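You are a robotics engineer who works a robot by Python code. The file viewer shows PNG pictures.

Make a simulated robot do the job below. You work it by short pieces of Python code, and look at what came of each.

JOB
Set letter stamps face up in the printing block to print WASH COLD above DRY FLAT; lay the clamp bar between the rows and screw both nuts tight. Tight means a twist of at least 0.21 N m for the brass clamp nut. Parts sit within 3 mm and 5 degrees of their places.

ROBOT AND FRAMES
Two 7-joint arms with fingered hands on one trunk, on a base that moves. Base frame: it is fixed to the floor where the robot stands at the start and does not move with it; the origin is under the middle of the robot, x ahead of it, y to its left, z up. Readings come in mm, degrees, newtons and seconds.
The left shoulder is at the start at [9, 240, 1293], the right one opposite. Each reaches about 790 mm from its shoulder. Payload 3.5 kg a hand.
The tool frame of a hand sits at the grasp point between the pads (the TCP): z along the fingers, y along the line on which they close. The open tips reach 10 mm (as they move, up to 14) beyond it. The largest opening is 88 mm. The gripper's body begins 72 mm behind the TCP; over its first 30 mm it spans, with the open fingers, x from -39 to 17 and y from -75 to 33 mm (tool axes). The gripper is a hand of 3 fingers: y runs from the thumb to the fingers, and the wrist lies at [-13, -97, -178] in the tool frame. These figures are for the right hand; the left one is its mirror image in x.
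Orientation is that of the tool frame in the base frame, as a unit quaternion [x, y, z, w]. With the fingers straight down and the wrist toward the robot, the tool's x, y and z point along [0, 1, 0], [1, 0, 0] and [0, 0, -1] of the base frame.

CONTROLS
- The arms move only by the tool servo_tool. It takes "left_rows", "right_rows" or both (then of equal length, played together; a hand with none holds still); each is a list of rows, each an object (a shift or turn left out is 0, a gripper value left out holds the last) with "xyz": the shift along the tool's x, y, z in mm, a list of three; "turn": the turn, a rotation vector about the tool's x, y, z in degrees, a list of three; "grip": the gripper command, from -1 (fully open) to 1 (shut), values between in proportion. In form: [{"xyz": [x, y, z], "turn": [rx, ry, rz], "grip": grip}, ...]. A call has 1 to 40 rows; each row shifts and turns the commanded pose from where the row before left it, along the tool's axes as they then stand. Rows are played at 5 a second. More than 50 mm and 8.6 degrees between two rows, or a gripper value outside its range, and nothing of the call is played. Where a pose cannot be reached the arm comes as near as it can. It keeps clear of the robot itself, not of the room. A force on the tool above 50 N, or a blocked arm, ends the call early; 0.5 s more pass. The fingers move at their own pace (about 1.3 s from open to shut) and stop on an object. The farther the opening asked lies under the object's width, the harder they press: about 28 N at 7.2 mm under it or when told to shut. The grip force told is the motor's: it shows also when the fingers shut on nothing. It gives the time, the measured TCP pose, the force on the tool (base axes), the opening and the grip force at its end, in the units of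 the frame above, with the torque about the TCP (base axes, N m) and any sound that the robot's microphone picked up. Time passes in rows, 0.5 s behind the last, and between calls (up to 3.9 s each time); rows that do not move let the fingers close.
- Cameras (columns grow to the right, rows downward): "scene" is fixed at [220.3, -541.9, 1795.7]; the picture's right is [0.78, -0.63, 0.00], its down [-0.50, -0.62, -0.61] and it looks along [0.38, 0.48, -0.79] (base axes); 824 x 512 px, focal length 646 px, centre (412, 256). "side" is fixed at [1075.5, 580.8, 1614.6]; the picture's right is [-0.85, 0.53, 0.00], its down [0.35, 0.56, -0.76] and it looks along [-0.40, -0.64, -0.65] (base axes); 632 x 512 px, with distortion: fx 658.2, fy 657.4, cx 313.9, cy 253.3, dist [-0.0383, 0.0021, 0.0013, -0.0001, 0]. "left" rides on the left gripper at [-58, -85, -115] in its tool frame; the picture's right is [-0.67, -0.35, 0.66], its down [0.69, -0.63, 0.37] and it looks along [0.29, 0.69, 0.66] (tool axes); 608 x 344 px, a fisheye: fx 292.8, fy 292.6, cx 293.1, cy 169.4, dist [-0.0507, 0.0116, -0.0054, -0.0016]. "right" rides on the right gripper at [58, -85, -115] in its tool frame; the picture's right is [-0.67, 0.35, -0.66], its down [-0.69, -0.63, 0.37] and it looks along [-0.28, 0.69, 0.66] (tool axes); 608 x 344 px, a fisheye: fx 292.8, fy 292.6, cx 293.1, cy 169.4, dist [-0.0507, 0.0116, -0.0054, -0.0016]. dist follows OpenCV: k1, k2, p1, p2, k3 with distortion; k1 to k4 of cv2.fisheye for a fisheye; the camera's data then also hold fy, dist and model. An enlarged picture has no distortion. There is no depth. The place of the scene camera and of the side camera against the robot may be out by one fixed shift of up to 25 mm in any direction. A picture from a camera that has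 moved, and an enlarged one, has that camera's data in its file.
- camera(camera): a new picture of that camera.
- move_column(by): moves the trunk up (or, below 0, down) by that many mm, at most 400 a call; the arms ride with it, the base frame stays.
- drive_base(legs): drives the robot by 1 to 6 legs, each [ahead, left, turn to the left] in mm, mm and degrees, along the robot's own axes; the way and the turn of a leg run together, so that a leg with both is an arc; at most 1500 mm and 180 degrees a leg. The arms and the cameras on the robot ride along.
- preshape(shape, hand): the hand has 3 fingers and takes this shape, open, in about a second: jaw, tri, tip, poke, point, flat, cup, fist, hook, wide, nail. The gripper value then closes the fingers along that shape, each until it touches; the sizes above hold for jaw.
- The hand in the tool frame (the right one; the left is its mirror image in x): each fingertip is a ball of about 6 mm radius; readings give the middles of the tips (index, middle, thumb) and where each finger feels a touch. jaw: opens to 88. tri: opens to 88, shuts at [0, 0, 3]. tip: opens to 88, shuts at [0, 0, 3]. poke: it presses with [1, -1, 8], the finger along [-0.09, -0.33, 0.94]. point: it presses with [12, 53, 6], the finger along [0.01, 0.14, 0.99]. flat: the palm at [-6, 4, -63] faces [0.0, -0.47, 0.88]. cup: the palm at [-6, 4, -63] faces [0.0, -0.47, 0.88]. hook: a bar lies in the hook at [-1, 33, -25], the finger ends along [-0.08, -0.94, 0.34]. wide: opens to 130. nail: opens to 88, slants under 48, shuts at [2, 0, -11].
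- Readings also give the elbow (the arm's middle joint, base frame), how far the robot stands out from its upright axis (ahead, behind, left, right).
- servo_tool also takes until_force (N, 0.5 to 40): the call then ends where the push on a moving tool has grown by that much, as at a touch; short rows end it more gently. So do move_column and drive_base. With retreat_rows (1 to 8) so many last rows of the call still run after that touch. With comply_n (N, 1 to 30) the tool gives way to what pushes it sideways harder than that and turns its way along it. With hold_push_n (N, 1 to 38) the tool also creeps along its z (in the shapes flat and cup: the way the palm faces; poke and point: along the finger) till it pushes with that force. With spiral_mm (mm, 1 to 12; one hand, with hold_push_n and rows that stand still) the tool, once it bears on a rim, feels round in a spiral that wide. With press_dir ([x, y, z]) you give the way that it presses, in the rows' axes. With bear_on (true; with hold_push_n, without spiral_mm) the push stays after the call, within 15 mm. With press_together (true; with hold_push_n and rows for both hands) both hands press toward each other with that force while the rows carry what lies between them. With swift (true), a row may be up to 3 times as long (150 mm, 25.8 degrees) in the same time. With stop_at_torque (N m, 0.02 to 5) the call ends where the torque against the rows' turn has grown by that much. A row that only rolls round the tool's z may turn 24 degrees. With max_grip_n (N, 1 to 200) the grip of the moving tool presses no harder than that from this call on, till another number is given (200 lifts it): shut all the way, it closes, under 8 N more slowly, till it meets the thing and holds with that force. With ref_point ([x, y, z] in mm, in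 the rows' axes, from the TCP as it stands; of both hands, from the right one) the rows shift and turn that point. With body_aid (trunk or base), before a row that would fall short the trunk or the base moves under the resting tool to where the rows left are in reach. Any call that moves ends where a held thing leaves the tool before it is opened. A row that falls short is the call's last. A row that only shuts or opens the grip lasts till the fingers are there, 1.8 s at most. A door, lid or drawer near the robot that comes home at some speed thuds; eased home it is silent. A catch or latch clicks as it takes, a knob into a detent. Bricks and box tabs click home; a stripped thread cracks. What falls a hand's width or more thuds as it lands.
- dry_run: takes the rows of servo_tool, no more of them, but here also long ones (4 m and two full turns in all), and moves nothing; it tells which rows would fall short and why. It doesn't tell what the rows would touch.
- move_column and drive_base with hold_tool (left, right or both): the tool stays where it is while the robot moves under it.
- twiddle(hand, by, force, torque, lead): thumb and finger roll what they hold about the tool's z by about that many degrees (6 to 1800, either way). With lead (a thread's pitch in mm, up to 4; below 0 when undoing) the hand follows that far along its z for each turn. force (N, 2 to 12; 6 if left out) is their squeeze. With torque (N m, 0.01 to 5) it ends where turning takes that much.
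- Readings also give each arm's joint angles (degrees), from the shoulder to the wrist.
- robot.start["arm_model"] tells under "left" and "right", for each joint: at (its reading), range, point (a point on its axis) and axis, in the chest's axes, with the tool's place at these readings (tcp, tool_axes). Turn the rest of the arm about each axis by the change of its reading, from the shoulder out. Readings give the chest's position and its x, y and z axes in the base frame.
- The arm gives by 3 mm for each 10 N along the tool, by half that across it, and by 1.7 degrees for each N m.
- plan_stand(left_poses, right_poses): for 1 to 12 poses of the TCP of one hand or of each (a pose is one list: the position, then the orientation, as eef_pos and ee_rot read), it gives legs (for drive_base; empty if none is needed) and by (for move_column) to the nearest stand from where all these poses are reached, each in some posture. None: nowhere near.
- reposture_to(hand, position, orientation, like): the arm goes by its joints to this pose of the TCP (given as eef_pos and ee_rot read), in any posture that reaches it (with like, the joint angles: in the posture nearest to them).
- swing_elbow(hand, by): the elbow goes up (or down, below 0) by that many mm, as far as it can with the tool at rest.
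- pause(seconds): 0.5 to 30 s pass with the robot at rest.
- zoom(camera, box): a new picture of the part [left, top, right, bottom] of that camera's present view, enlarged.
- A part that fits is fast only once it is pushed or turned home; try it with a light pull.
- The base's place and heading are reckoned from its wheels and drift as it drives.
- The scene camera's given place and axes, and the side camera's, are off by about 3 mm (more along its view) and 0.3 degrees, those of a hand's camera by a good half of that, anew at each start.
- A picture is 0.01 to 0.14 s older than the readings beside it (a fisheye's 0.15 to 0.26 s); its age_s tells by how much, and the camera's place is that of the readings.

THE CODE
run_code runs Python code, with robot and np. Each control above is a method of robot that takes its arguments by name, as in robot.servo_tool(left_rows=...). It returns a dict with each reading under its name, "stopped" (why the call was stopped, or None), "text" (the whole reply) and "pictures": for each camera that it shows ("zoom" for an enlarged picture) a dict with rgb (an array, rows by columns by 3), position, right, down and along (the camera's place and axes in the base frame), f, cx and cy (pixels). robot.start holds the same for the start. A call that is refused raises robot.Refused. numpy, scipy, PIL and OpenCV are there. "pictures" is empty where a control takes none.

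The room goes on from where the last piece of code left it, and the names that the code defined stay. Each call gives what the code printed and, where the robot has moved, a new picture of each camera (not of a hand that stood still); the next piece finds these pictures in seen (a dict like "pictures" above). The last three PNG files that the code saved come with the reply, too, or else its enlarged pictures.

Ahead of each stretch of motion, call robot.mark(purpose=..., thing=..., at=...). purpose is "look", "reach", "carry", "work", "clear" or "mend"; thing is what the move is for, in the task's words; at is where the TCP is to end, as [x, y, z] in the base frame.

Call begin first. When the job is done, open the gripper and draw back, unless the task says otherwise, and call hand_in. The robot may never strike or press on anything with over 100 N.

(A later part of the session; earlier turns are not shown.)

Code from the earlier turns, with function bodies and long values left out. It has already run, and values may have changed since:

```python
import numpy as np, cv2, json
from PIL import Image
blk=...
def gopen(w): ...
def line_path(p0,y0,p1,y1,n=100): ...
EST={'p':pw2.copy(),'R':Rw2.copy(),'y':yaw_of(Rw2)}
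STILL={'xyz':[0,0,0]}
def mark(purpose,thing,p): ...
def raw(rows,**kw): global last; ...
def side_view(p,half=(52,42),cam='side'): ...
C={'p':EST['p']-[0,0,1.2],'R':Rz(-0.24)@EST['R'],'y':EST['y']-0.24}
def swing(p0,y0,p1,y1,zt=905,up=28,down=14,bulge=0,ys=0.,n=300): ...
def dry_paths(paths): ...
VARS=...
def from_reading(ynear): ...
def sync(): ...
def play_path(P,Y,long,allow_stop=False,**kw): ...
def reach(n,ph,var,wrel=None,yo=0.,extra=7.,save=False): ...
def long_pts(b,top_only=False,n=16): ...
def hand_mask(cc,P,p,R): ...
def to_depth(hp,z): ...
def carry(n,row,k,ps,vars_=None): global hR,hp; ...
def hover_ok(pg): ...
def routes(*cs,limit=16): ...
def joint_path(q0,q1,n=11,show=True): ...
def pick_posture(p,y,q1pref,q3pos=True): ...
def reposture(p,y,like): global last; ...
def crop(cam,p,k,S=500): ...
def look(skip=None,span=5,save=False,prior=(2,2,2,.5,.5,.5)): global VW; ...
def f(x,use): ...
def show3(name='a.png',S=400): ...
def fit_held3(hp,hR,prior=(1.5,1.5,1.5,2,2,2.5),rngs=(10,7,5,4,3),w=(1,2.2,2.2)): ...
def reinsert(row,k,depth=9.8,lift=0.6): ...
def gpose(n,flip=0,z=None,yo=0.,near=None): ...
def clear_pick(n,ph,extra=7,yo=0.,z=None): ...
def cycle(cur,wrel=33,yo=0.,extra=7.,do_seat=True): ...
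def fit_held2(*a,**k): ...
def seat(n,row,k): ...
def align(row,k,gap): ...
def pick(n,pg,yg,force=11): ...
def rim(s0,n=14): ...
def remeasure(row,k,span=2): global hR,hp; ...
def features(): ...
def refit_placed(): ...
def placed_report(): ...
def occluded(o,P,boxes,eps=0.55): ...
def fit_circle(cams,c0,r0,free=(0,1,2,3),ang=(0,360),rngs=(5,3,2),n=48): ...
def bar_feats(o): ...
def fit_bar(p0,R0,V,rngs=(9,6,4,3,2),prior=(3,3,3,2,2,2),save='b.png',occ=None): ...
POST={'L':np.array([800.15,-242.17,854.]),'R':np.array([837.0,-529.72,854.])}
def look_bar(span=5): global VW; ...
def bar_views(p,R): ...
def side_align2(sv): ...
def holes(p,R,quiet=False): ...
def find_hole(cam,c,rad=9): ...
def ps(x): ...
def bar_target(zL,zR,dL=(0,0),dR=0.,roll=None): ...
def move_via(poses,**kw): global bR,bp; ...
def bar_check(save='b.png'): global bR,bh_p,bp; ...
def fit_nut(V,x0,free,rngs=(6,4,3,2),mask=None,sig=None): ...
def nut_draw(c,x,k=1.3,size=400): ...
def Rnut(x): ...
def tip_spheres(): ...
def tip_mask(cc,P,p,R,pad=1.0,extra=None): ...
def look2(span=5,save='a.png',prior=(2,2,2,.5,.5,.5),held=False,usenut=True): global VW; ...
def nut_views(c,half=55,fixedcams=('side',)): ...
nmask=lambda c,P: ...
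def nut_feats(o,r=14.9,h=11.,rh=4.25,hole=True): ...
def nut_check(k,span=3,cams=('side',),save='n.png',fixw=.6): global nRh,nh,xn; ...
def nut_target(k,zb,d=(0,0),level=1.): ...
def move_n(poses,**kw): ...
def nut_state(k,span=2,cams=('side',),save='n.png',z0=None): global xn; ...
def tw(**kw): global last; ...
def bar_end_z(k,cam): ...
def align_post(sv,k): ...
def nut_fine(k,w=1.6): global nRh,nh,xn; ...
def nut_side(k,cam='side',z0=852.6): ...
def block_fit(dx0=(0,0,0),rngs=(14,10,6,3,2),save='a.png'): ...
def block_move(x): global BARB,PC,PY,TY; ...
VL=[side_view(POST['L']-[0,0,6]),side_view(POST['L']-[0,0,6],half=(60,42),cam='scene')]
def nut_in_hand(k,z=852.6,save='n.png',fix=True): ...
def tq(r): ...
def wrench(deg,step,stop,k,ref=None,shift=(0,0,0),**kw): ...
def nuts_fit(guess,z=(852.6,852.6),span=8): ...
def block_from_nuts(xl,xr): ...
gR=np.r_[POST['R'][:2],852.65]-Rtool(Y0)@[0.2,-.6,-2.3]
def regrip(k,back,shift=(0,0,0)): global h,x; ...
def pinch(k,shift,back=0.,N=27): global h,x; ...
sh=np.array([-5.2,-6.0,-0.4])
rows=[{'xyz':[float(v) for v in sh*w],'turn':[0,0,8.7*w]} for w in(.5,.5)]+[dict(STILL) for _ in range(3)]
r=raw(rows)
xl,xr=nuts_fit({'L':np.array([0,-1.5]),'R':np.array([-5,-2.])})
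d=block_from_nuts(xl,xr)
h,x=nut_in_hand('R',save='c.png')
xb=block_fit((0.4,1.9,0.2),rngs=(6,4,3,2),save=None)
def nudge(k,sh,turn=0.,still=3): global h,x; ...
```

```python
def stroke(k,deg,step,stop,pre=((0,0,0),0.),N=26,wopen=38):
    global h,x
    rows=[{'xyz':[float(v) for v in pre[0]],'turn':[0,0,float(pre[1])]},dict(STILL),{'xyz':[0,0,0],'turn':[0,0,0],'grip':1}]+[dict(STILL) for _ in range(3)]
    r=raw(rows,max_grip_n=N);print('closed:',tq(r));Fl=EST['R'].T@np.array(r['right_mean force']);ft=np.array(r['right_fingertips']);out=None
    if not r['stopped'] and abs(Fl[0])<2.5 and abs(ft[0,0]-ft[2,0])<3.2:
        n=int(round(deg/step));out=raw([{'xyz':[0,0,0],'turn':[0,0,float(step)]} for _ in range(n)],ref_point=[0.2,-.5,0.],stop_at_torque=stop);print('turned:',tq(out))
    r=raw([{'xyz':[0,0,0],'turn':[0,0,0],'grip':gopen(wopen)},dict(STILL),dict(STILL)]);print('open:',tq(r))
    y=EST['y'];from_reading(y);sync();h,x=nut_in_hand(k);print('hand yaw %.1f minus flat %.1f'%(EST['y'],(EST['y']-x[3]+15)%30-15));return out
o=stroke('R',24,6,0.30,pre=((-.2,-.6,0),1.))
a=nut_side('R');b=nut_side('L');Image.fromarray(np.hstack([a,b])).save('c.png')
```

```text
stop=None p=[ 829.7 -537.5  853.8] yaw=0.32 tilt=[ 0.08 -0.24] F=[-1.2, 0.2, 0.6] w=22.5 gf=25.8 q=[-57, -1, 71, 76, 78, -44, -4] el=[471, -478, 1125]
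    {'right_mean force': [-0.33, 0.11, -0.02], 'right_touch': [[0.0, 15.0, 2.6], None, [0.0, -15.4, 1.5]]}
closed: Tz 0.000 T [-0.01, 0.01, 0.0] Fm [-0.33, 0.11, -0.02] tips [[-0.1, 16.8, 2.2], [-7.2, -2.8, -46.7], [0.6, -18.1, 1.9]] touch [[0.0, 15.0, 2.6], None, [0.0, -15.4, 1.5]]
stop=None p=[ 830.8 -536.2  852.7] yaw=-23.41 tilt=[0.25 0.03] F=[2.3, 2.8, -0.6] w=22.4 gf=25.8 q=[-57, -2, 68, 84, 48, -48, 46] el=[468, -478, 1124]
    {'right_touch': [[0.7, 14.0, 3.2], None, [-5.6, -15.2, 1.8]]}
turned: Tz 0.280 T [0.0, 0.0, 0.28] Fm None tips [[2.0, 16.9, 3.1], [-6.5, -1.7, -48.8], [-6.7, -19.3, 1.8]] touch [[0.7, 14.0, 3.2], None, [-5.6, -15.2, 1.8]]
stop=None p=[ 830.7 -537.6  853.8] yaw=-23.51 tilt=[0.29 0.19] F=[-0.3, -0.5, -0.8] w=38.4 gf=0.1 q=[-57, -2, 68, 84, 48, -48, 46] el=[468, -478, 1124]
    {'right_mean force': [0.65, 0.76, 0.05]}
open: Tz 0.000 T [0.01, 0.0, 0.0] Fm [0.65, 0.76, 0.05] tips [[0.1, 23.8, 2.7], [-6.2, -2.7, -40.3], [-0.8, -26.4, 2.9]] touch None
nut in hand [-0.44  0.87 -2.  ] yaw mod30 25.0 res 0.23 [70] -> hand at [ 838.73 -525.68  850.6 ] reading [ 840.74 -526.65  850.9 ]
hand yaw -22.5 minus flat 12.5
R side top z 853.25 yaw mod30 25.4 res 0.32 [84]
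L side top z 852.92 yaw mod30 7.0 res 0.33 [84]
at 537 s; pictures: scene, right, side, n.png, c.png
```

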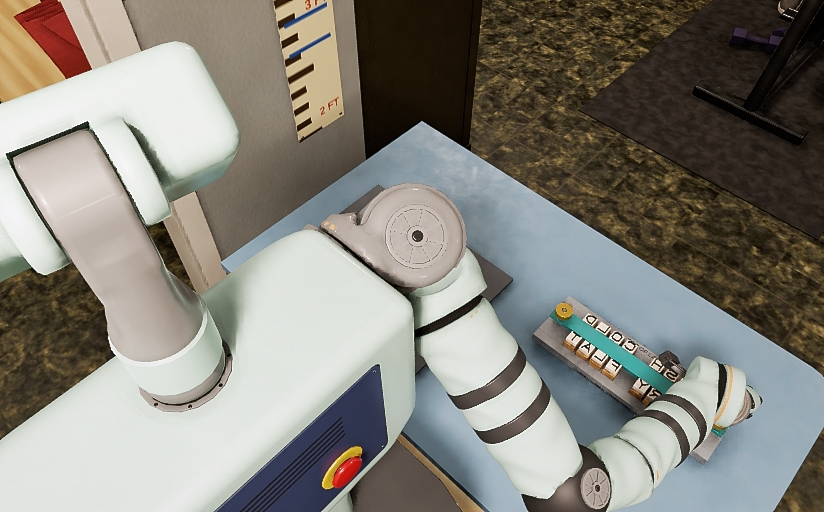

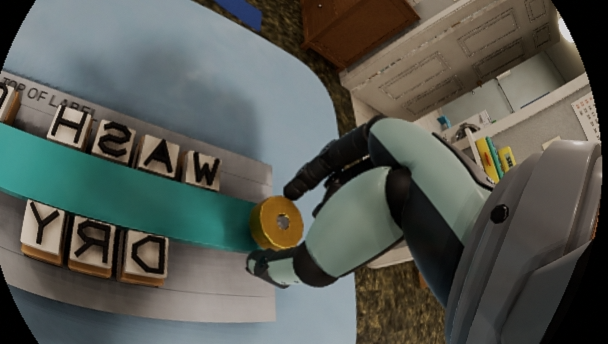

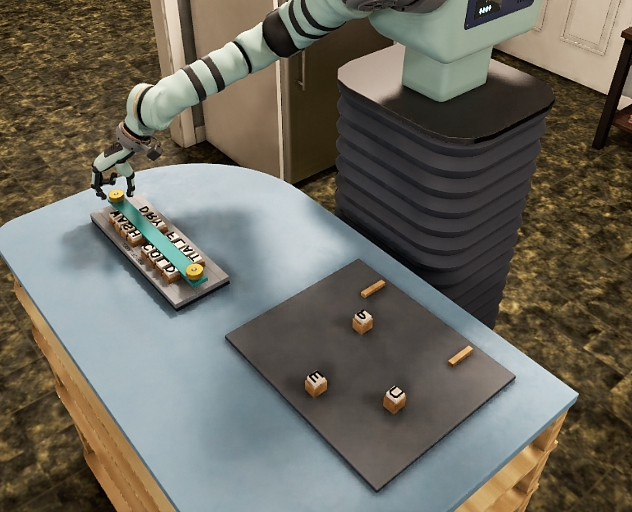

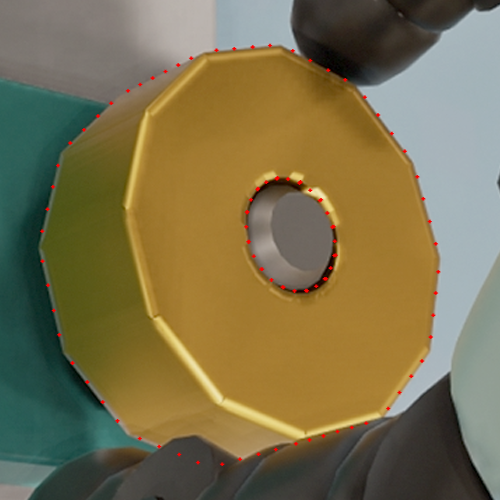

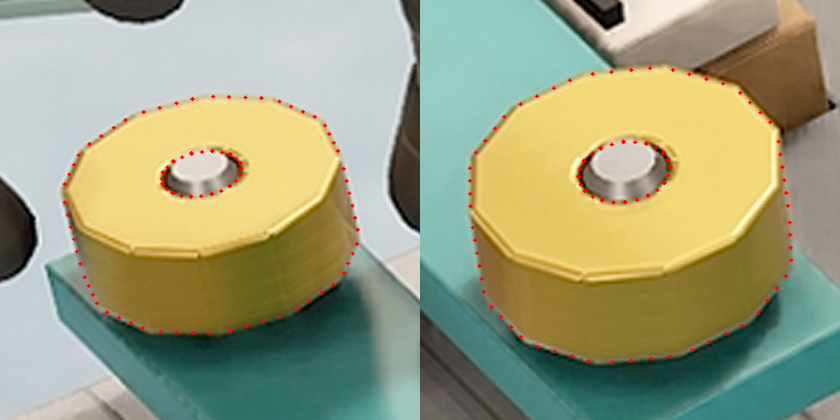

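```python
Y0=10.;gL=np.r_[POST['L'][:2],850.3]
mark('reach','left brass clamp nut',gL)
for v in VARS[:4]:
    pa=swing(C['p'],C['y'],gL+[0,0,17],Y0,zt=885,up=20,down=5,**v);k,t=dry_paths([pa,line_path(gL,Y0,gL,Y0-50)]);print(v,k,t[:120])
    if k==2: break
assert k==2
r=play_path(*pa,True,g=gopen(44),gat=1,settle=3)
h,x=nut_in_hand('L');print('hand yaw %.1f minus flat %.1f'%(EST['y'],(EST['y']-x[3]+15)%30-15))
```

```text
{'bulge': None} 2 every row is in reach
14 rows stop=None p=[ 793.1 -248.   867.6] yaw=8.60 tilt=[-0.06 -0.25] F=[0.1, -0.1, 0.9] w=42.4 gf=0.1 q=[-52, 2, 46, 118, 33, -65, 62] el=[488, -456, 1098] | reading-aim [-1.08  1.29 -2.6 ]
nut in hand [-1.65  1.25 12.21] yaw mod30 5.3 res 0.26 [73] -> hand at [ 797.79 -237.61  864.81] reading [ 798.22 -237.73  864.7 ]
hand yaw 10.0 minus flat 4.7
at 540 s; pictures: scene, right, side, n.png
```

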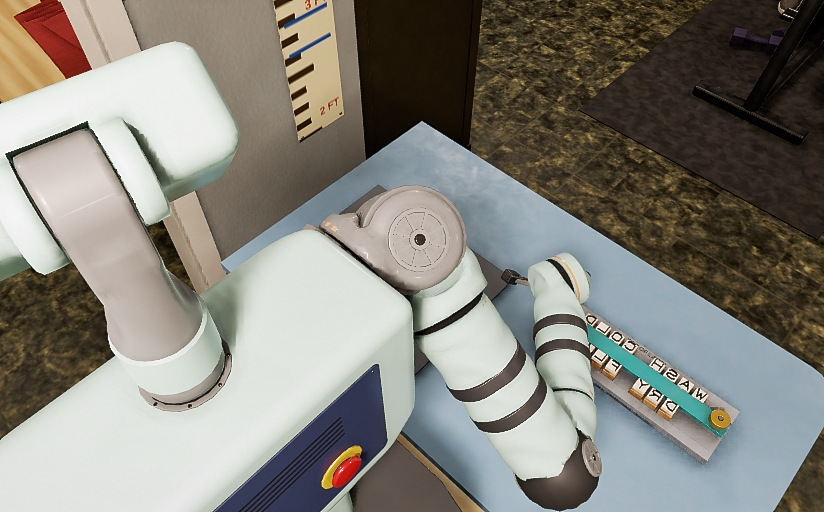

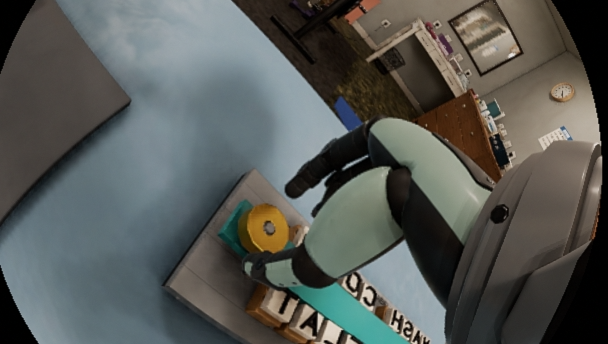

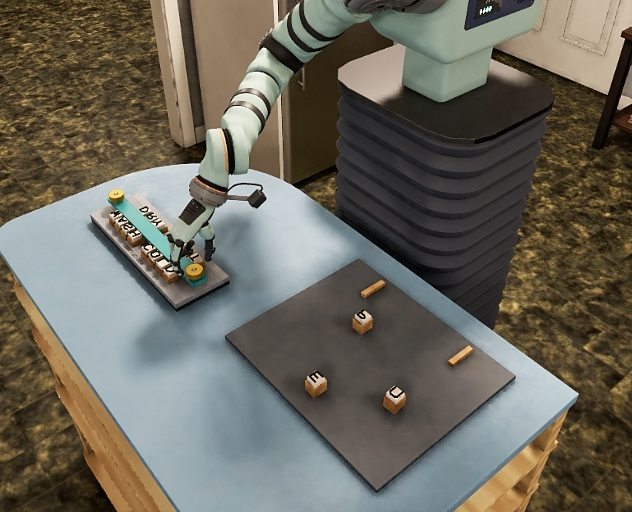

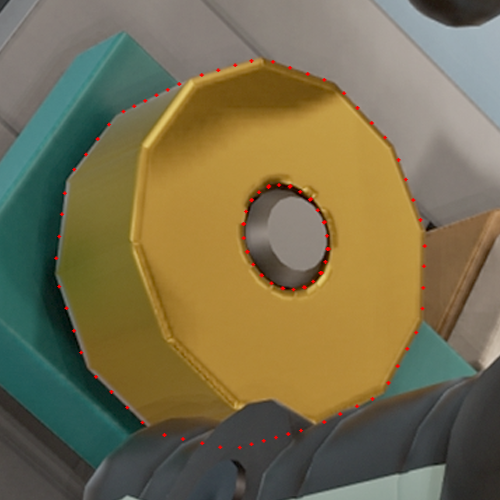

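```python
sh=np.array([-1.65,1.6,14.3]);rows=[{'xyz':[float(v) for v in sh*w],'turn':[0,0,1.5*w],'grip':gopen(38)} for w in(.3,.45,.25)]+[dict(STILL) for _ in range(3)]
r=raw(rows,until_force=4);print(tq(r));from_reading(9.);sync();h,x=nut_in_hand('L');print('hand yaw %.1f minus flat %.1f'%(EST['y'],(EST['y']-x[3]+15)%30-15))
```

```text
stop=None p=[ 797.5 -250.3  853. ] yaw=7.22 tilt=[ 0.09 -0.08] F=[-0.6, -0.3, -0.6] w=38.7 gf=0.0 q=[-50, 2, 46, 115, 31, -63, 62] el=[480, -450, 1090]
    {'right_mean force': [-0.27, -0.13, 0.01]}
Tz -0.010 T [0.03, -0.02, -0.01] Fm [-0.27, -0.13, 0.01] tips [[1.1, 25.0, 3.2], [-7.1, -2.8, -39.2], [-0.1, -25.5, 1.8]] touch None
nut in hand [ 0.44 -1.93 -2.39] yaw mod30 5.1 res 0.30 [66] -> hand at [ 801.28 -239.17  850.21] reading [ 802.66 -239.95  850.1 ]
hand yaw 8.2 minus flat 3.1
at 541 s; pictures: scene, right, side, n.png
```

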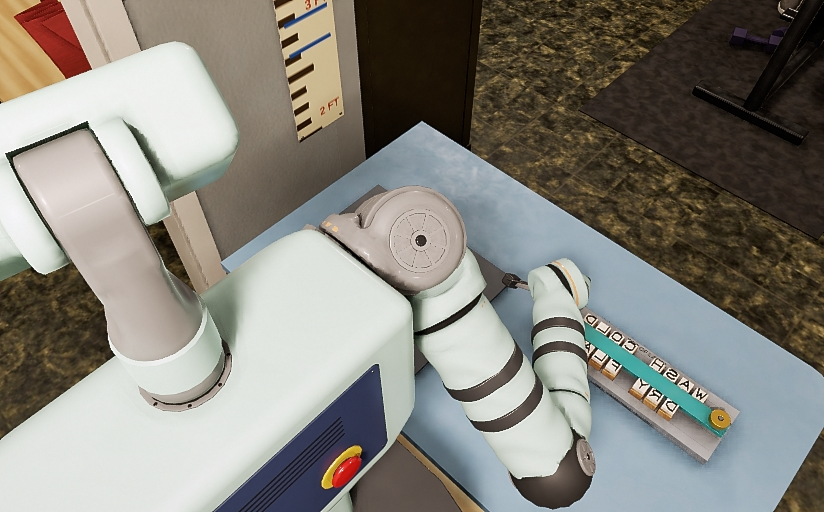

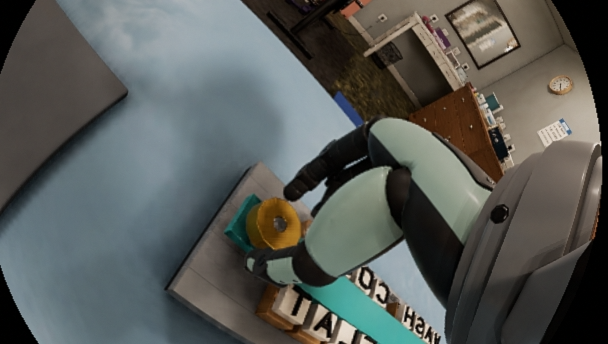

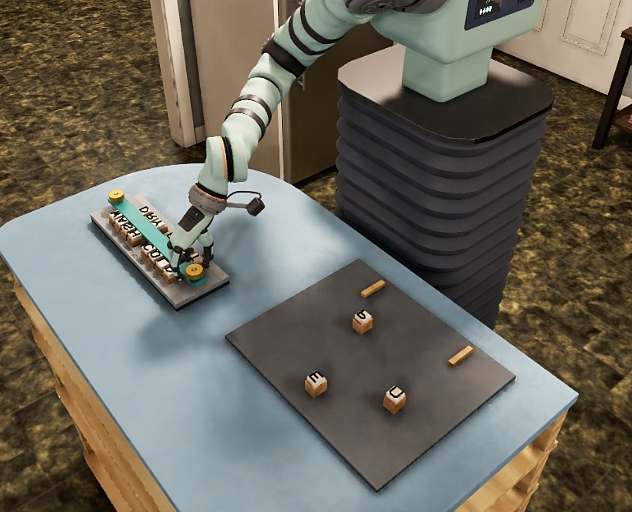

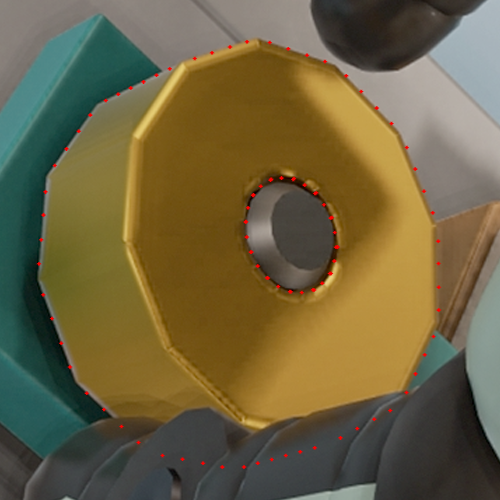

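```python
mark('work','left brass clamp nut',gL)
o=stroke('L',36,6,0.24,pre=((.1,-1.0,0),0.))
a=nut_side('R');b=nut_side('L');Image.fromarray(np.hstack([a,b])).save('c.png')
```

```text
stop=None p=[ 794.9 -250.6  853. ] yaw=7.38 tilt=[ 0.01 -0.16] F=[-1.6, 0.0, -0.2] w=22.5 gf=25.5 q=[-50, 1, 46, 115, 31, -63, 62] el=[482, -450, 1091]
    {'right_mean force': [-0.46, 0.28, -0.1], 'right_touch': [[-0.3, 14.4, 3.5], None, [0.0, -16.6, 1.6]]}
closed: Tz 0.040 T [-0.02, -0.02, 0.04] Fm [-0.46, 0.28, -0.1] tips [[0.4, 16.0, 3.3], [-6.7, -3.6, -47.3], [-0.3, -18.9, 2.0]] touch [[-0.3, 14.4, 3.5], None, [0.0, -16.6, 1.6]]
stop=None p=[ 793.2 -254.7  853.3] yaw=-28.66 tilt=[-0.28 -0.43] F=[-1.2, -6.8, 0.1] w=20.2 gf=25.9 q=[-38, 0, 49, 115, 25, -97, 104] el=[486, -401, 1049]
    {'right_touch': [[1.2, 13.0, 2.9], None, [-2.1, -14.8, 1.8]]}
turned: Tz 0.230 T [-0.05, -0.04, 0.23] Fm None tips [[1.0, 15.6, 2.8], [-6.7, -2.4, -49.2], [-5.2, -17.9, 2.7]] touch [[1.2, 13.0, 2.9], None, [-2.1, -14.8, 1.8]]
stop=None p=[ 793.1 -254.6  852.9] yaw=-28.66 tilt=[-0.34 -0.33] F=[0.4, 0.1, 0.0] w=39.9 gf=0.0 q=[-39, 0, 49, 115, 25, -97, 103] el=[484, -401, 1048]
    {'right_mean force': [-0.9, -2.05, 0.11]}
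open: Tz 0.030 T [0.0, -0.04, 0.03] Fm [-0.9, -2.05, 0.11] tips [[-0.4, 25.7, 3.4], [-6.5, -2.8, -40.1], [0.6, -27.2, 2.5]] touch None
nut in hand [ 3.25 -1.02 -3.02] yaw mod30 5.5 res 0.27 [81] -> hand at [ 798.68 -242.39  849.61] reading [ 798.33 -244.33  850.  ]
hand yaw -27.7 minus flat -3.2
R side top z 853.26 yaw mod30 25.5 res 0.31 [84]
L side top z 852.73 yaw mod30 5.9 res 0.31 [84]
at 548 s; pictures: scene, right, side, n.png, c.png
```

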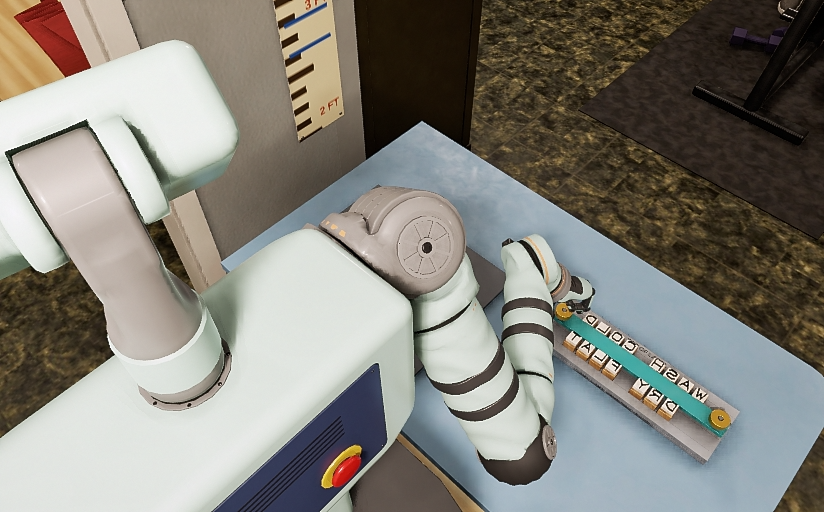

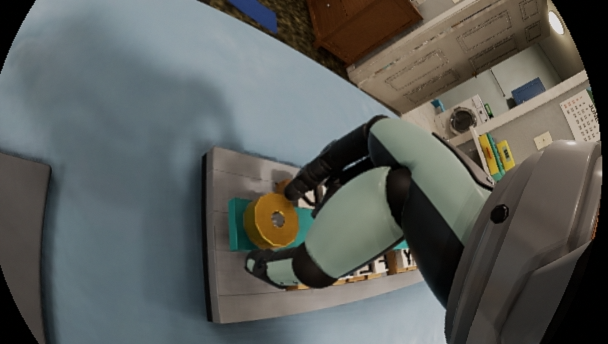

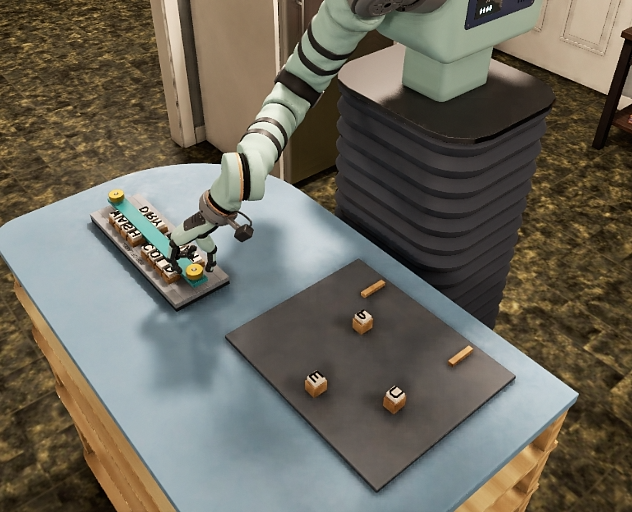

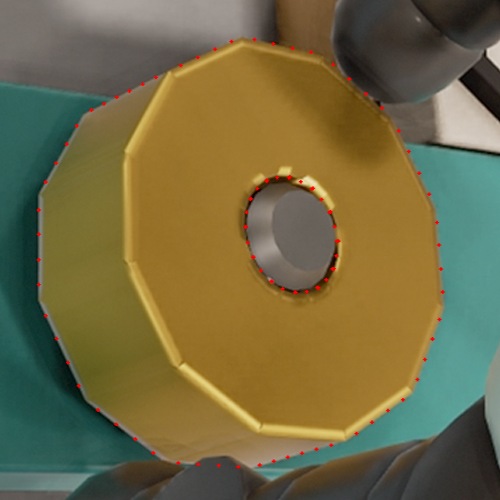

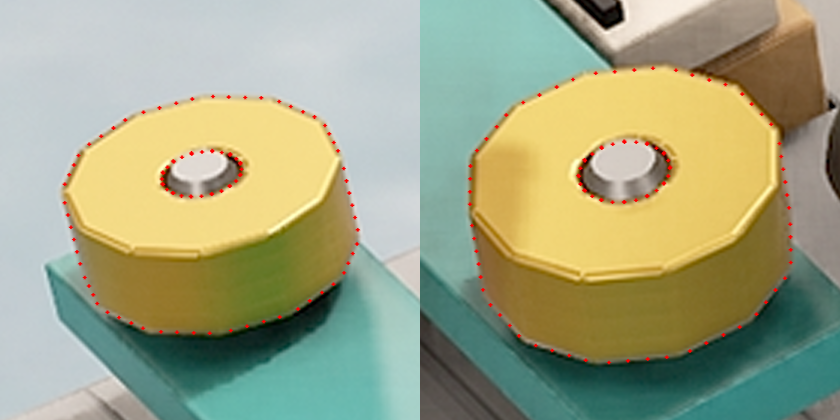

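```python
import os,glob
fs=sorted(glob.glob('*_zoom.png'),key=lambda f:int(f.split('_')[0])); print(os.getcwd(),len(fs),fs[-14:])
for f in fs[-14:]:
    im=Image.open(f);print(f,im.size,{k:str(v)[:150] for k,v in im.info.items()})
```

```text
/workdir/runs/start0 0 []
at 548 s; pictures: none, as the robot has not moved
```

```python
def protrusion(v,c):
    res=[fit_nut([v],[*c,y,0,0,14.9,11.],(0,2,3),rngs=(6,4,3,2)) for y in(0,10,20)];x_,e,n=min(res,key=lambda t:t[1]/sum(t[2]))
    q=[fit_circle([v],np.r_[x_[:2],x_[2]+dz],3.0,free=(0,2),rngs=(3,2,2)) for dz in(1.,1.4,1.8)];return np.round([k[2]-x_[2] for k in q],2),round(x_[3]%30,1)
print('before',protrusion(VL[0],[799.44,-241.87,852.6]),'now',protrusion(side_view(POST['L']-[0,0,6]),[*POST['L'][:2],852.6]),'R now',protrusion(side_view(POST['R']-[0,0,6]),[*POST['R'][:2],853.]))
nudge('L',(1.0,-.3,-.4),turn=-7.)
```

```text
before (array([1.26, 1.26, 1.26]), np.float64(8.4)) now (array([1.33, 1.33, 1.33]), np.float64(6.0)) R now (array([0.98, 0.98, 0.98]), np.float64(25.6))
stop=None p=[ 793.8 -249.8  854.4] yaw=-21.60 tilt=[-0.09 -0.48] F=[-0.5, 0.6, -0.2] w=39.9 gf=0.1 q=[-44, 4, 44, 116, 26, -91, 102] el=[499, -425, 1067]
    {'right_mean force': [-0.07, 0.45, -0.21]}
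Tz 0.030 T [0.04, -0.04, 0.03] Fm [-0.07, 0.45, -0.21] tips [[-0.4, 25.7, 3.4], [-8.3, -2.2, -38.7], [0.6, -27.2, 2.5]] touch None
nut in hand [-0.42  1.01 -2.3 ] yaw mod30 5.1 res 0.29 [75] -> hand at [ 798.5  -238.29  850.3 ] reading [ 798.95 -239.52  851.5 ]
hand yaw minus flat 4.262390508523012
at 549 s; pictures: scene, right, side, n.png
```

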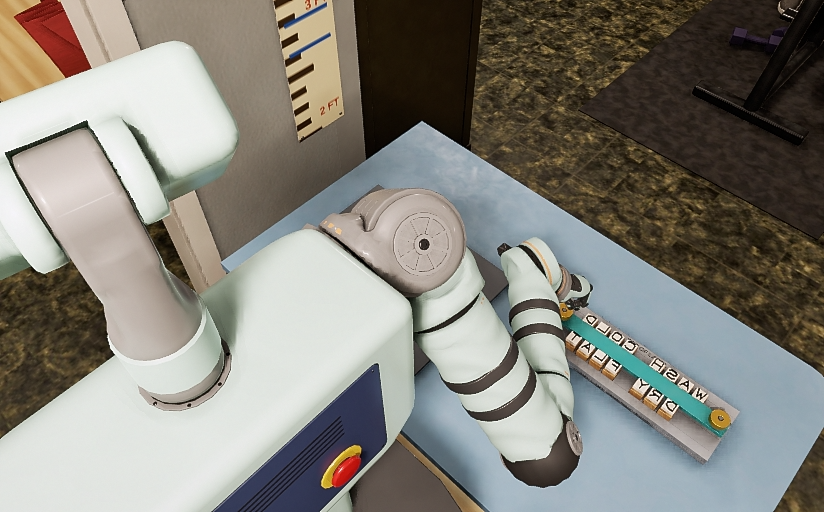

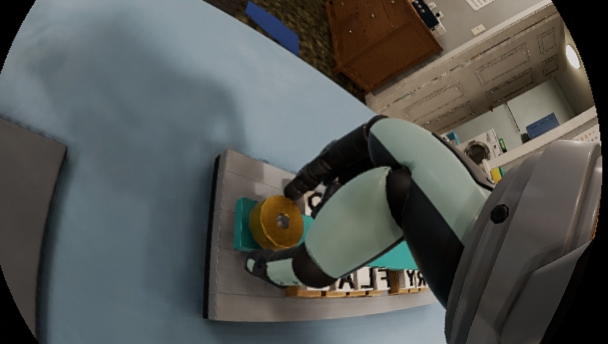

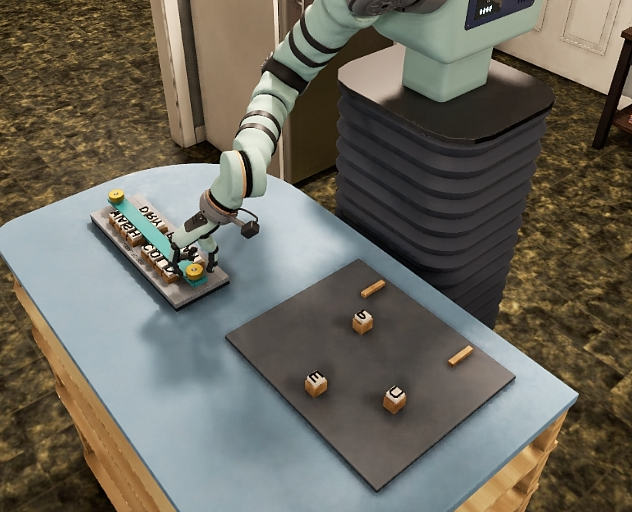

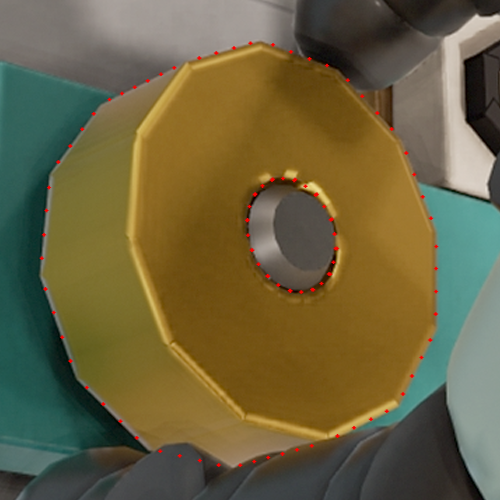

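```python
o=stroke('L',22,5.5,0.30,pre=((0,.8,0),1.))
a=nut_side('R');b=nut_side('L');Image.fromarray(np.hstack([a,b])).save('c.png')
```

```text
stop=None p=[ 795.5 -250.2  853.6] yaw=-22.68 tilt=[-0.16 -0.38] F=[-0.3, 0.2, -0.6] w=21.9 gf=26.0 q=[-44, 4, 44, 116, 26, -92, 102] el=[497, -424, 1067]
    {'right_mean force': [-0.05, 0.0, -0.03], 'right_touch': [[0.3, 14.3, 3.3], None, [-0.3, -15.9, 2.3]]}
closed: Tz 0.020 T [-0.01, 0.0, 0.02] Fm [-0.05, 0.0, -0.03] tips [[1.0, 15.8, 3.0], [-7.0, -3.3, -47.4], [-0.4, -19.4, 2.3]] touch [[0.3, 14.3, 3.3], None, [-0.3, -15.9, 2.3]]
stop=None p=[ 796.8 -249.6  853. ] yaw=-44.31 tilt=[-0.06 -0.15] F=[1.8, 1.8, 0.2] w=21.2 gf=26.3 q=[-40, 9, 43, 113, 35, -114, 132] el=[526, -402, 1060]
    {'right_touch': [[1.2, 12.8, 2.9], None, [-5.4, -15.1, 1.4]]}
turned: Tz 0.200 T [0.02, -0.06, 0.2] Fm None tips [[1.1, 16.1, 3.5], [-6.7, -1.5, -49.0], [-5.5, -18.4, 2.4]] touch [[1.2, 12.8, 2.9], None, [-5.4, -15.1, 1.4]]
stop=None p=[ 795.8 -249.1  853. ] yaw=-44.57 tilt=[-0.11 -0.04] F=[0.6, 0.0, -0.5] w=38.3 gf=0.1 q=[-40, 9, 43, 113, 35, -114, 132] el=[526, -403, 1057]
    {'right_mean force': [0.33, 0.17, 0.29]}
open: Tz 0.010 T [0.0, 0.01, 0.01] Fm [0.33, 0.17, 0.29] tips [[0.5, 25.5, 2.3], [-6.6, -3.7, -40.0], [-0.9, -25.8, 2.3]] touch None
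nut in hand [-0.41  0.01 -1.98] yaw mod30 5.5 res 0.24 [67] -> hand at [ 799.58 -238.71  850.61] reading [ 800.94 -238.78  850.1 ]
hand yaw -43.6 minus flat 10.9
R side top z 853.24 yaw mod30 25.5 res 0.31 [84]
L side top z 852.75 yaw mod30 4.8 res 0.33 [84]
at 554 s; pictures: scene, right, side, n.png, c.png
```

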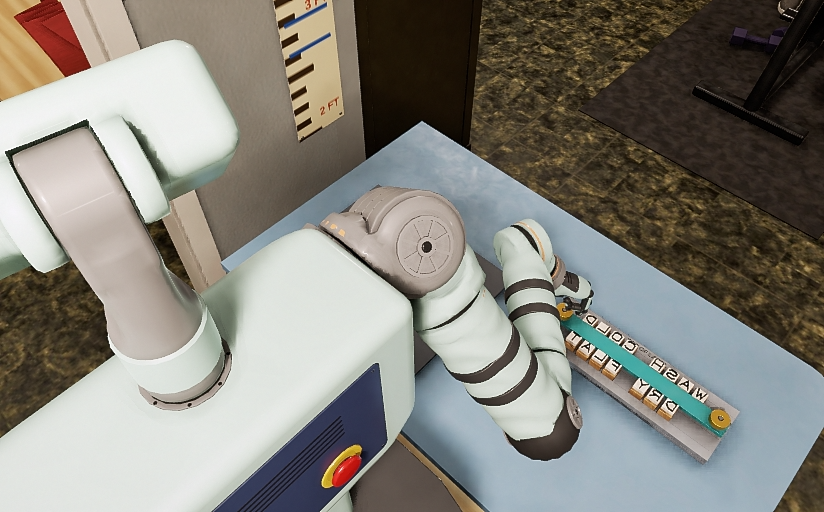

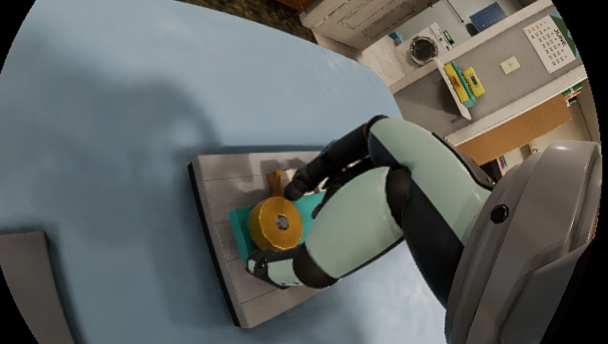

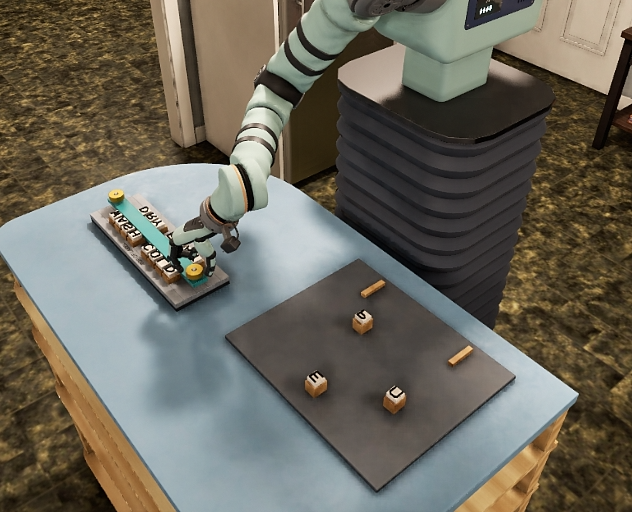

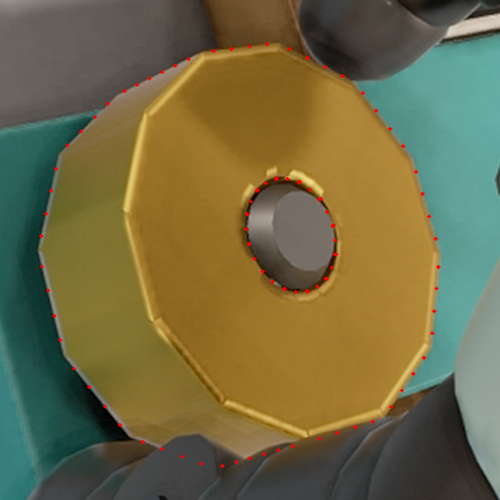

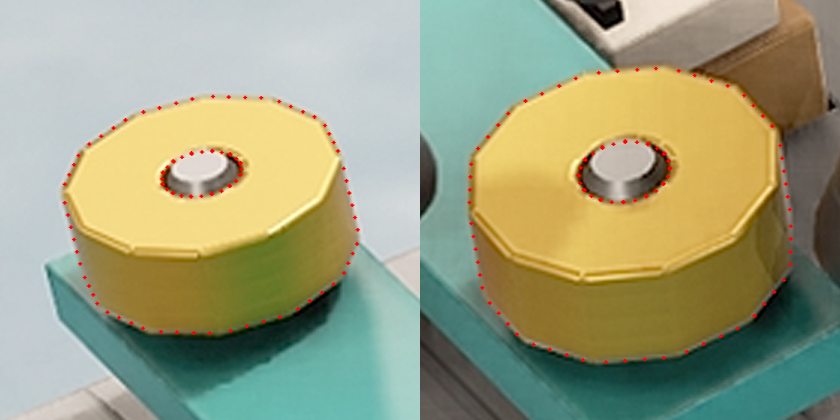

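```python
rows=[{'xyz':[0,0,0],'turn':[0,0,-11.6]},{'xyz':[0,0,0],'turn':[0,0,-11.6]}]+[dict(STILL) for _ in range(3)]
r=raw(rows);from_reading(-21.);sync();h,x=nut_in_hand('L');print('hand yaw %.1f minus flat %.1f'%(EST['y'],(EST['y']-x[3]+15)%30-15),r['right_fingertips'])
```

```text
stop=None p=[ 795.8 -249.   853.1] yaw=-21.60 tilt=[-0.31 -0.35] F=[0.2, 0.3, -1.2] w=38.2 gf=0.0 q=[-53, 16, 32, 116, 31, -90, 118] el=[547, -456, 1119]
    {'right_mean force': [-0.34, 0.75, 0.07]}
nut in hand [ 0.37 -0.51 -2.17] yaw mod30 5.5 res 0.23 [66] -> hand at [ 799.64 -239.55  850.44] reading [ 800.94 -238.68  850.2 ]
hand yaw -20.6 minus flat 3.8 [[0.5, 25.5, 2.3], [-6.6, -3.7, -40.0], [-0.9, -25.8, 2.3]]
at 555 s; pictures: scene, right, side, n.png
```

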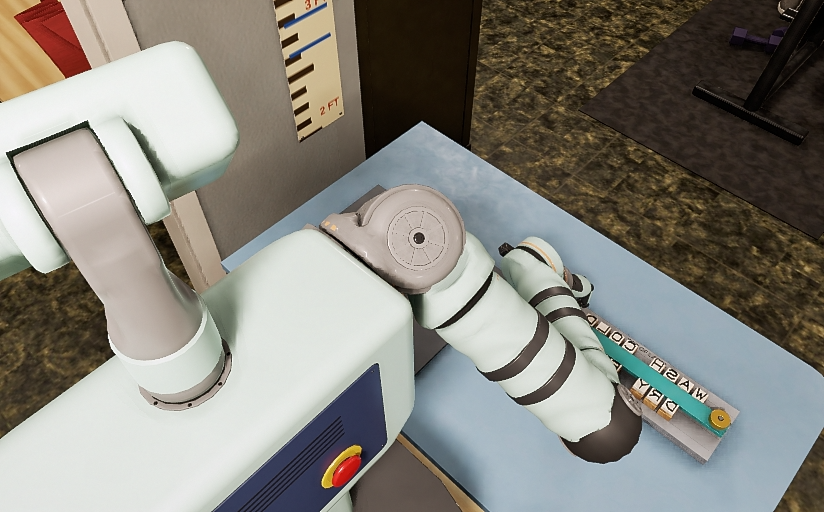

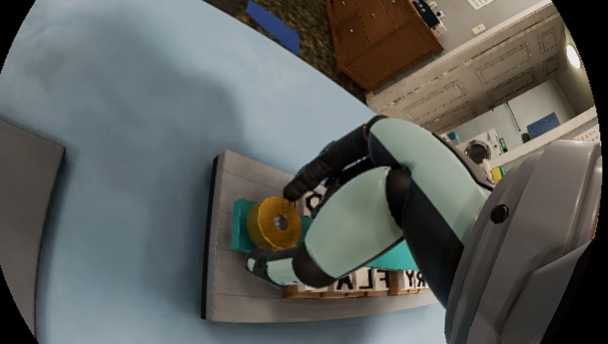

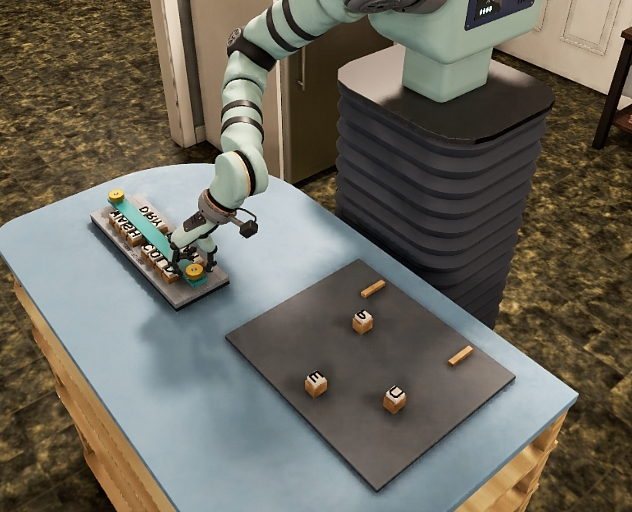

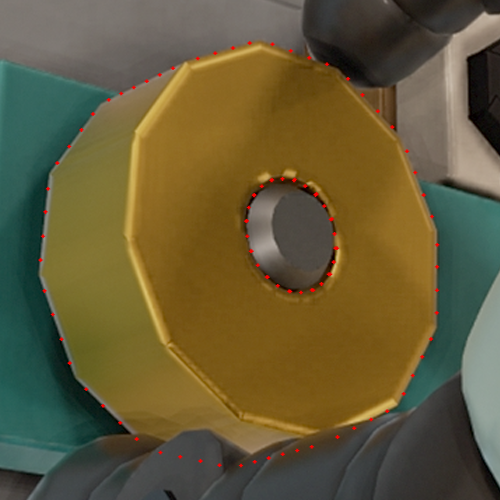

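```python
r=raw([{'xyz':[0,0,0],'turn':[0,0,0],'grip':1}]+[dict(STILL) for _ in range(3)],max_grip_n=28);print('closed:',tq(r))
def side_ok(r,lim=4.):
    Fl=EST['R'].T@np.array(r.get('right_mean force') or r['right_wrist_force']);return not r['stopped'] and abs(Fl[0])<lim
if side_ok(r,2.5):
    for n,stp,dx in((3,3.4,.2),(1,3.,.3),(1,3.,.3)):
        r=raw([{'xyz':[dx,0,0],'turn':[0,0,stp]} for _ in range(n)],ref_point=[0.3,-.5,0.]);print('turned:',tq(r))
        if not side_ok(r,4.5) or r['right_torque'][2]>0.31: break
r=raw([{'xyz':[0,0,0],'turn':[0,0,0],'grip':gopen(42)},dict(STILL)]);print('open:',tq(r))
from_reading(-36.);sync();h,x=nut_in_hand('L');print('hand yaw %.1f'%EST['y'])
a=nut_side('R');b=nut_side('L');Image.fromarray(np.hstack([a,b])).save('c.png')
```

```text
stop=None p=[ 796.1 -249.2  853.1] yaw=-21.60 tilt=[-0.31 -0.35] F=[0.5, -1.1, 0.1] w=21.3 gf=28.1 q=[-53, 16, 32, 116, 31, -90, 118] el=[547, -456, 1119]
    {'right_mean force': [0.53, -0.58, -0.1], 'right_touch': [[0.3, 14.1, 4.0], None, [0.5, -16.1, 1.5]]}
closed: Tz 0.000 T [-0.01, -0.03, 0.0] Fm [0.53, -0.58, -0.1] tips [[-0.3, 15.6, 3.0], [-7.1, -2.1, -49.5], [-0.3, -18.9, 2.3]] touch [[0.3, 14.1, 4.0], None, [0.5, -16.1, 1.5]]
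stop=None p=[ 794.5 -248.6  852.3] yaw=-31.33 tilt=[-0.29 -0.42] F=[1.1, -0.7, -0.8] w=20.8 gf=27.7 q=[-48, 13, 36, 115, 34, -101, 125] el=[542, -433, 1088]
    {'right_touch': [[-0.7, 13.5, 2.2], None, [-4.3, -16.2, 1.9]]}
turned: Tz 0.150 T [-0.01, -0.1, 0.15] Fm None tips [[-0.3, 15.6, 3.0], [-7.1, -2.1, -49.5], [-4.4, -18.4, 2.5]] touch [[-0.7, 13.5, 2.2], None, [-4.3, -16.2, 1.9]]
stop=None p=[ 796.3 -250.   853.7] yaw=-34.31 tilt=[-0.2  -0.36] F=[-0.1, -2.5, 0.2] w=20.3 gf=27.7 q=[-46, 12, 38, 114, 34, -104, 127] el=[540, -426, 1085]
    {'right_touch': [[0.1, 14.7, 3.0], None, [-4.6, -15.4, 2.3]]}
turned: Tz 0.140 T [0.01, -0.02, 0.14] Fm None tips [[-0.3, 15.6, 3.0], [-7.1, -2.1, -49.5], [-4.4, -18.4, 2.5]] touch [[0.1, 14.7, 3.0], None, [-4.6, -15.4, 2.3]]
stop=None p=[ 796.5 -249.6  853.7] yaw=-37.28 tilt=[-0.21 -0.36] F=[-0.2, -2.8, -0.1] w=20.7 gf=28.1 q=[-45, 12, 38, 114, 35, -107, 129] el=[537, -423, 1079]
    {'right_touch': [[1.0, 14.5, 3.1], None, [-4.0, -15.6, 2.0]]}
turned: Tz 0.180 T [-0.03, -0.06, 0.18] Fm None tips [[1.1, 16.3, 3.2], [-7.1, -2.1, -49.5], [-4.4, -18.4, 2.5]] touch [[1.0, 14.5, 3.1], None, [-4.0, -15.6, 2.0]]
stop=None p=[ 795.8 -249.1  855.4] yaw=-37.54 tilt=[-0.26 -0.25] F=[0.3, 0.7, 0.0] w=42.4 gf=0.0 q=[-44, 12, 39, 114, 35, -108, 130] el=[535, -424, 1079]
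    {'right_mean force': [0.34, -0.77, -0.73]}
open: Tz 0.030 T [0.0, 0.01, 0.03] Fm [0.34, -0.77, -0.73] tips [[0.5, 26.2, 3.0], [-6.6, -3.3, -41.0], [0.2, -27.8, 2.5]] touch None
nut in hand [-2.33  0.3  -0.9 ] yaw mod30 6.1 res 0.27 [71] -> hand at [ 800.44 -236.97  851.68] reading [ 800.94 -238.78  852.5 ]
hand yaw -36.6
R side top z 853.27 yaw mod30 25.1 res 0.31 [84]
L side top z 852.70 yaw mod30 4.5 res 0.31 [84]
at 561 s; pictures: scene, right, side, n.png, c.png
```

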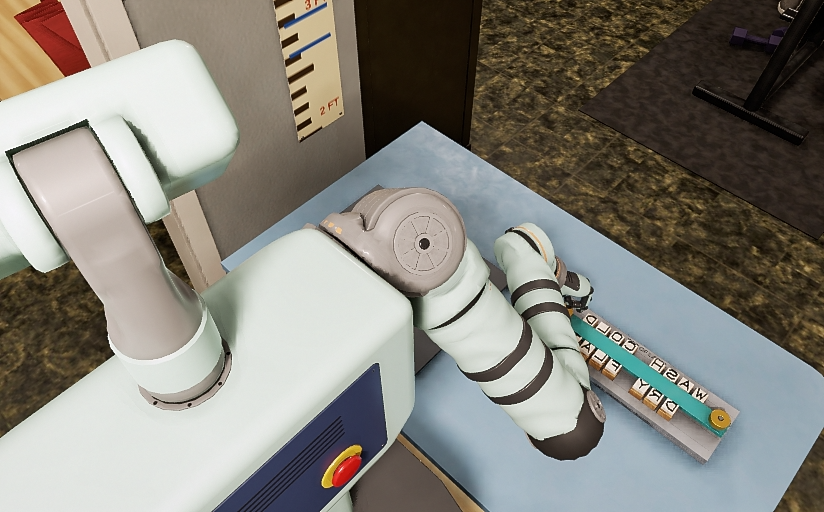

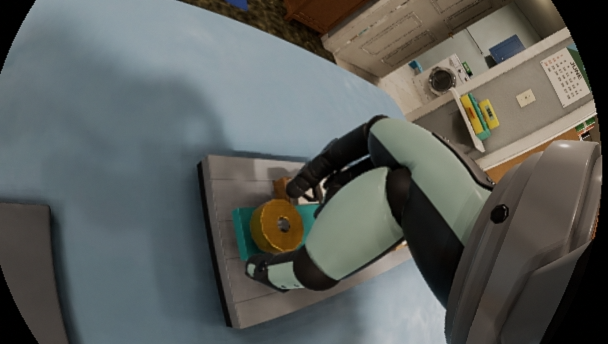

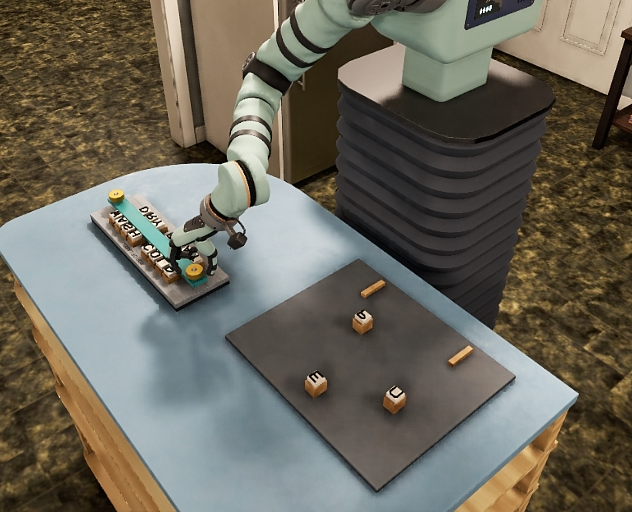

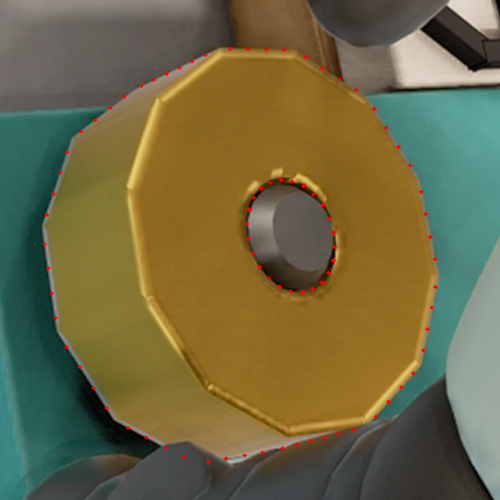

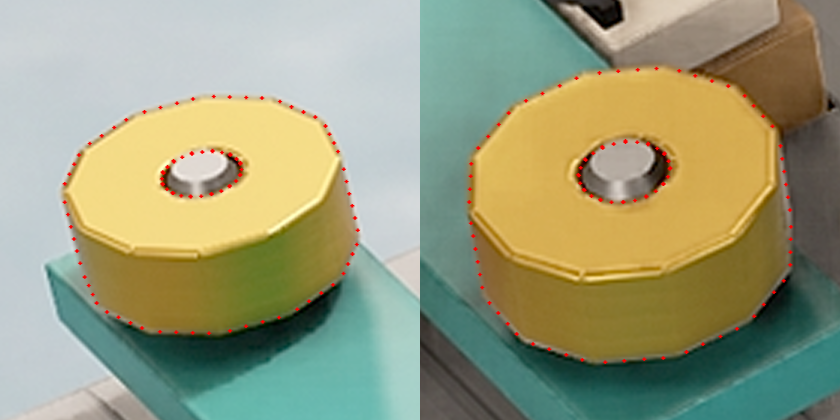

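```python
sh=np.array([-1.9,.6,1.7]);rows=[{'xyz':[float(v) for v in sh/2],'turn':[0,0,-7.9],'grip':gopen(38)} for _ in range(2)]+[dict(STILL) for _ in range(3)]
r=raw(rows);from_reading(-21.);sync();h,x=nut_in_hand('L');print('hand yaw %.1f minus flat %.1f'%(EST['y'],(EST['y']-x[3]+15)%30-15),r['right_fingertips'])
```

```text
stop=None p=[ 795.1 -250.9  851.2] yaw=-22.02 tilt=[-0.13 -0.22] F=[0.6, 0.3, -0.3] w=36.7 gf=0.0 q=[-53, 16, 32, 115, 31, -90, 118] el=[548, -453, 1118]
    {'right_mean force': [0.01, 0.0, -0.36]}
nut in hand [ 0.76 -0.73 -3.59] yaw mod30 5.3 res 0.23 [66] -> hand at [ 799.7  -240.    849.01] reading [ 800.27 -240.59  848.3 ]
hand yaw -21.0 minus flat 3.7 [[-0.6, 23.9, 3.7], [-7.8, -2.6, -39.3], [0.1, -25.0, 2.9]]
at 563 s; pictures: scene, right, side, n.png
```

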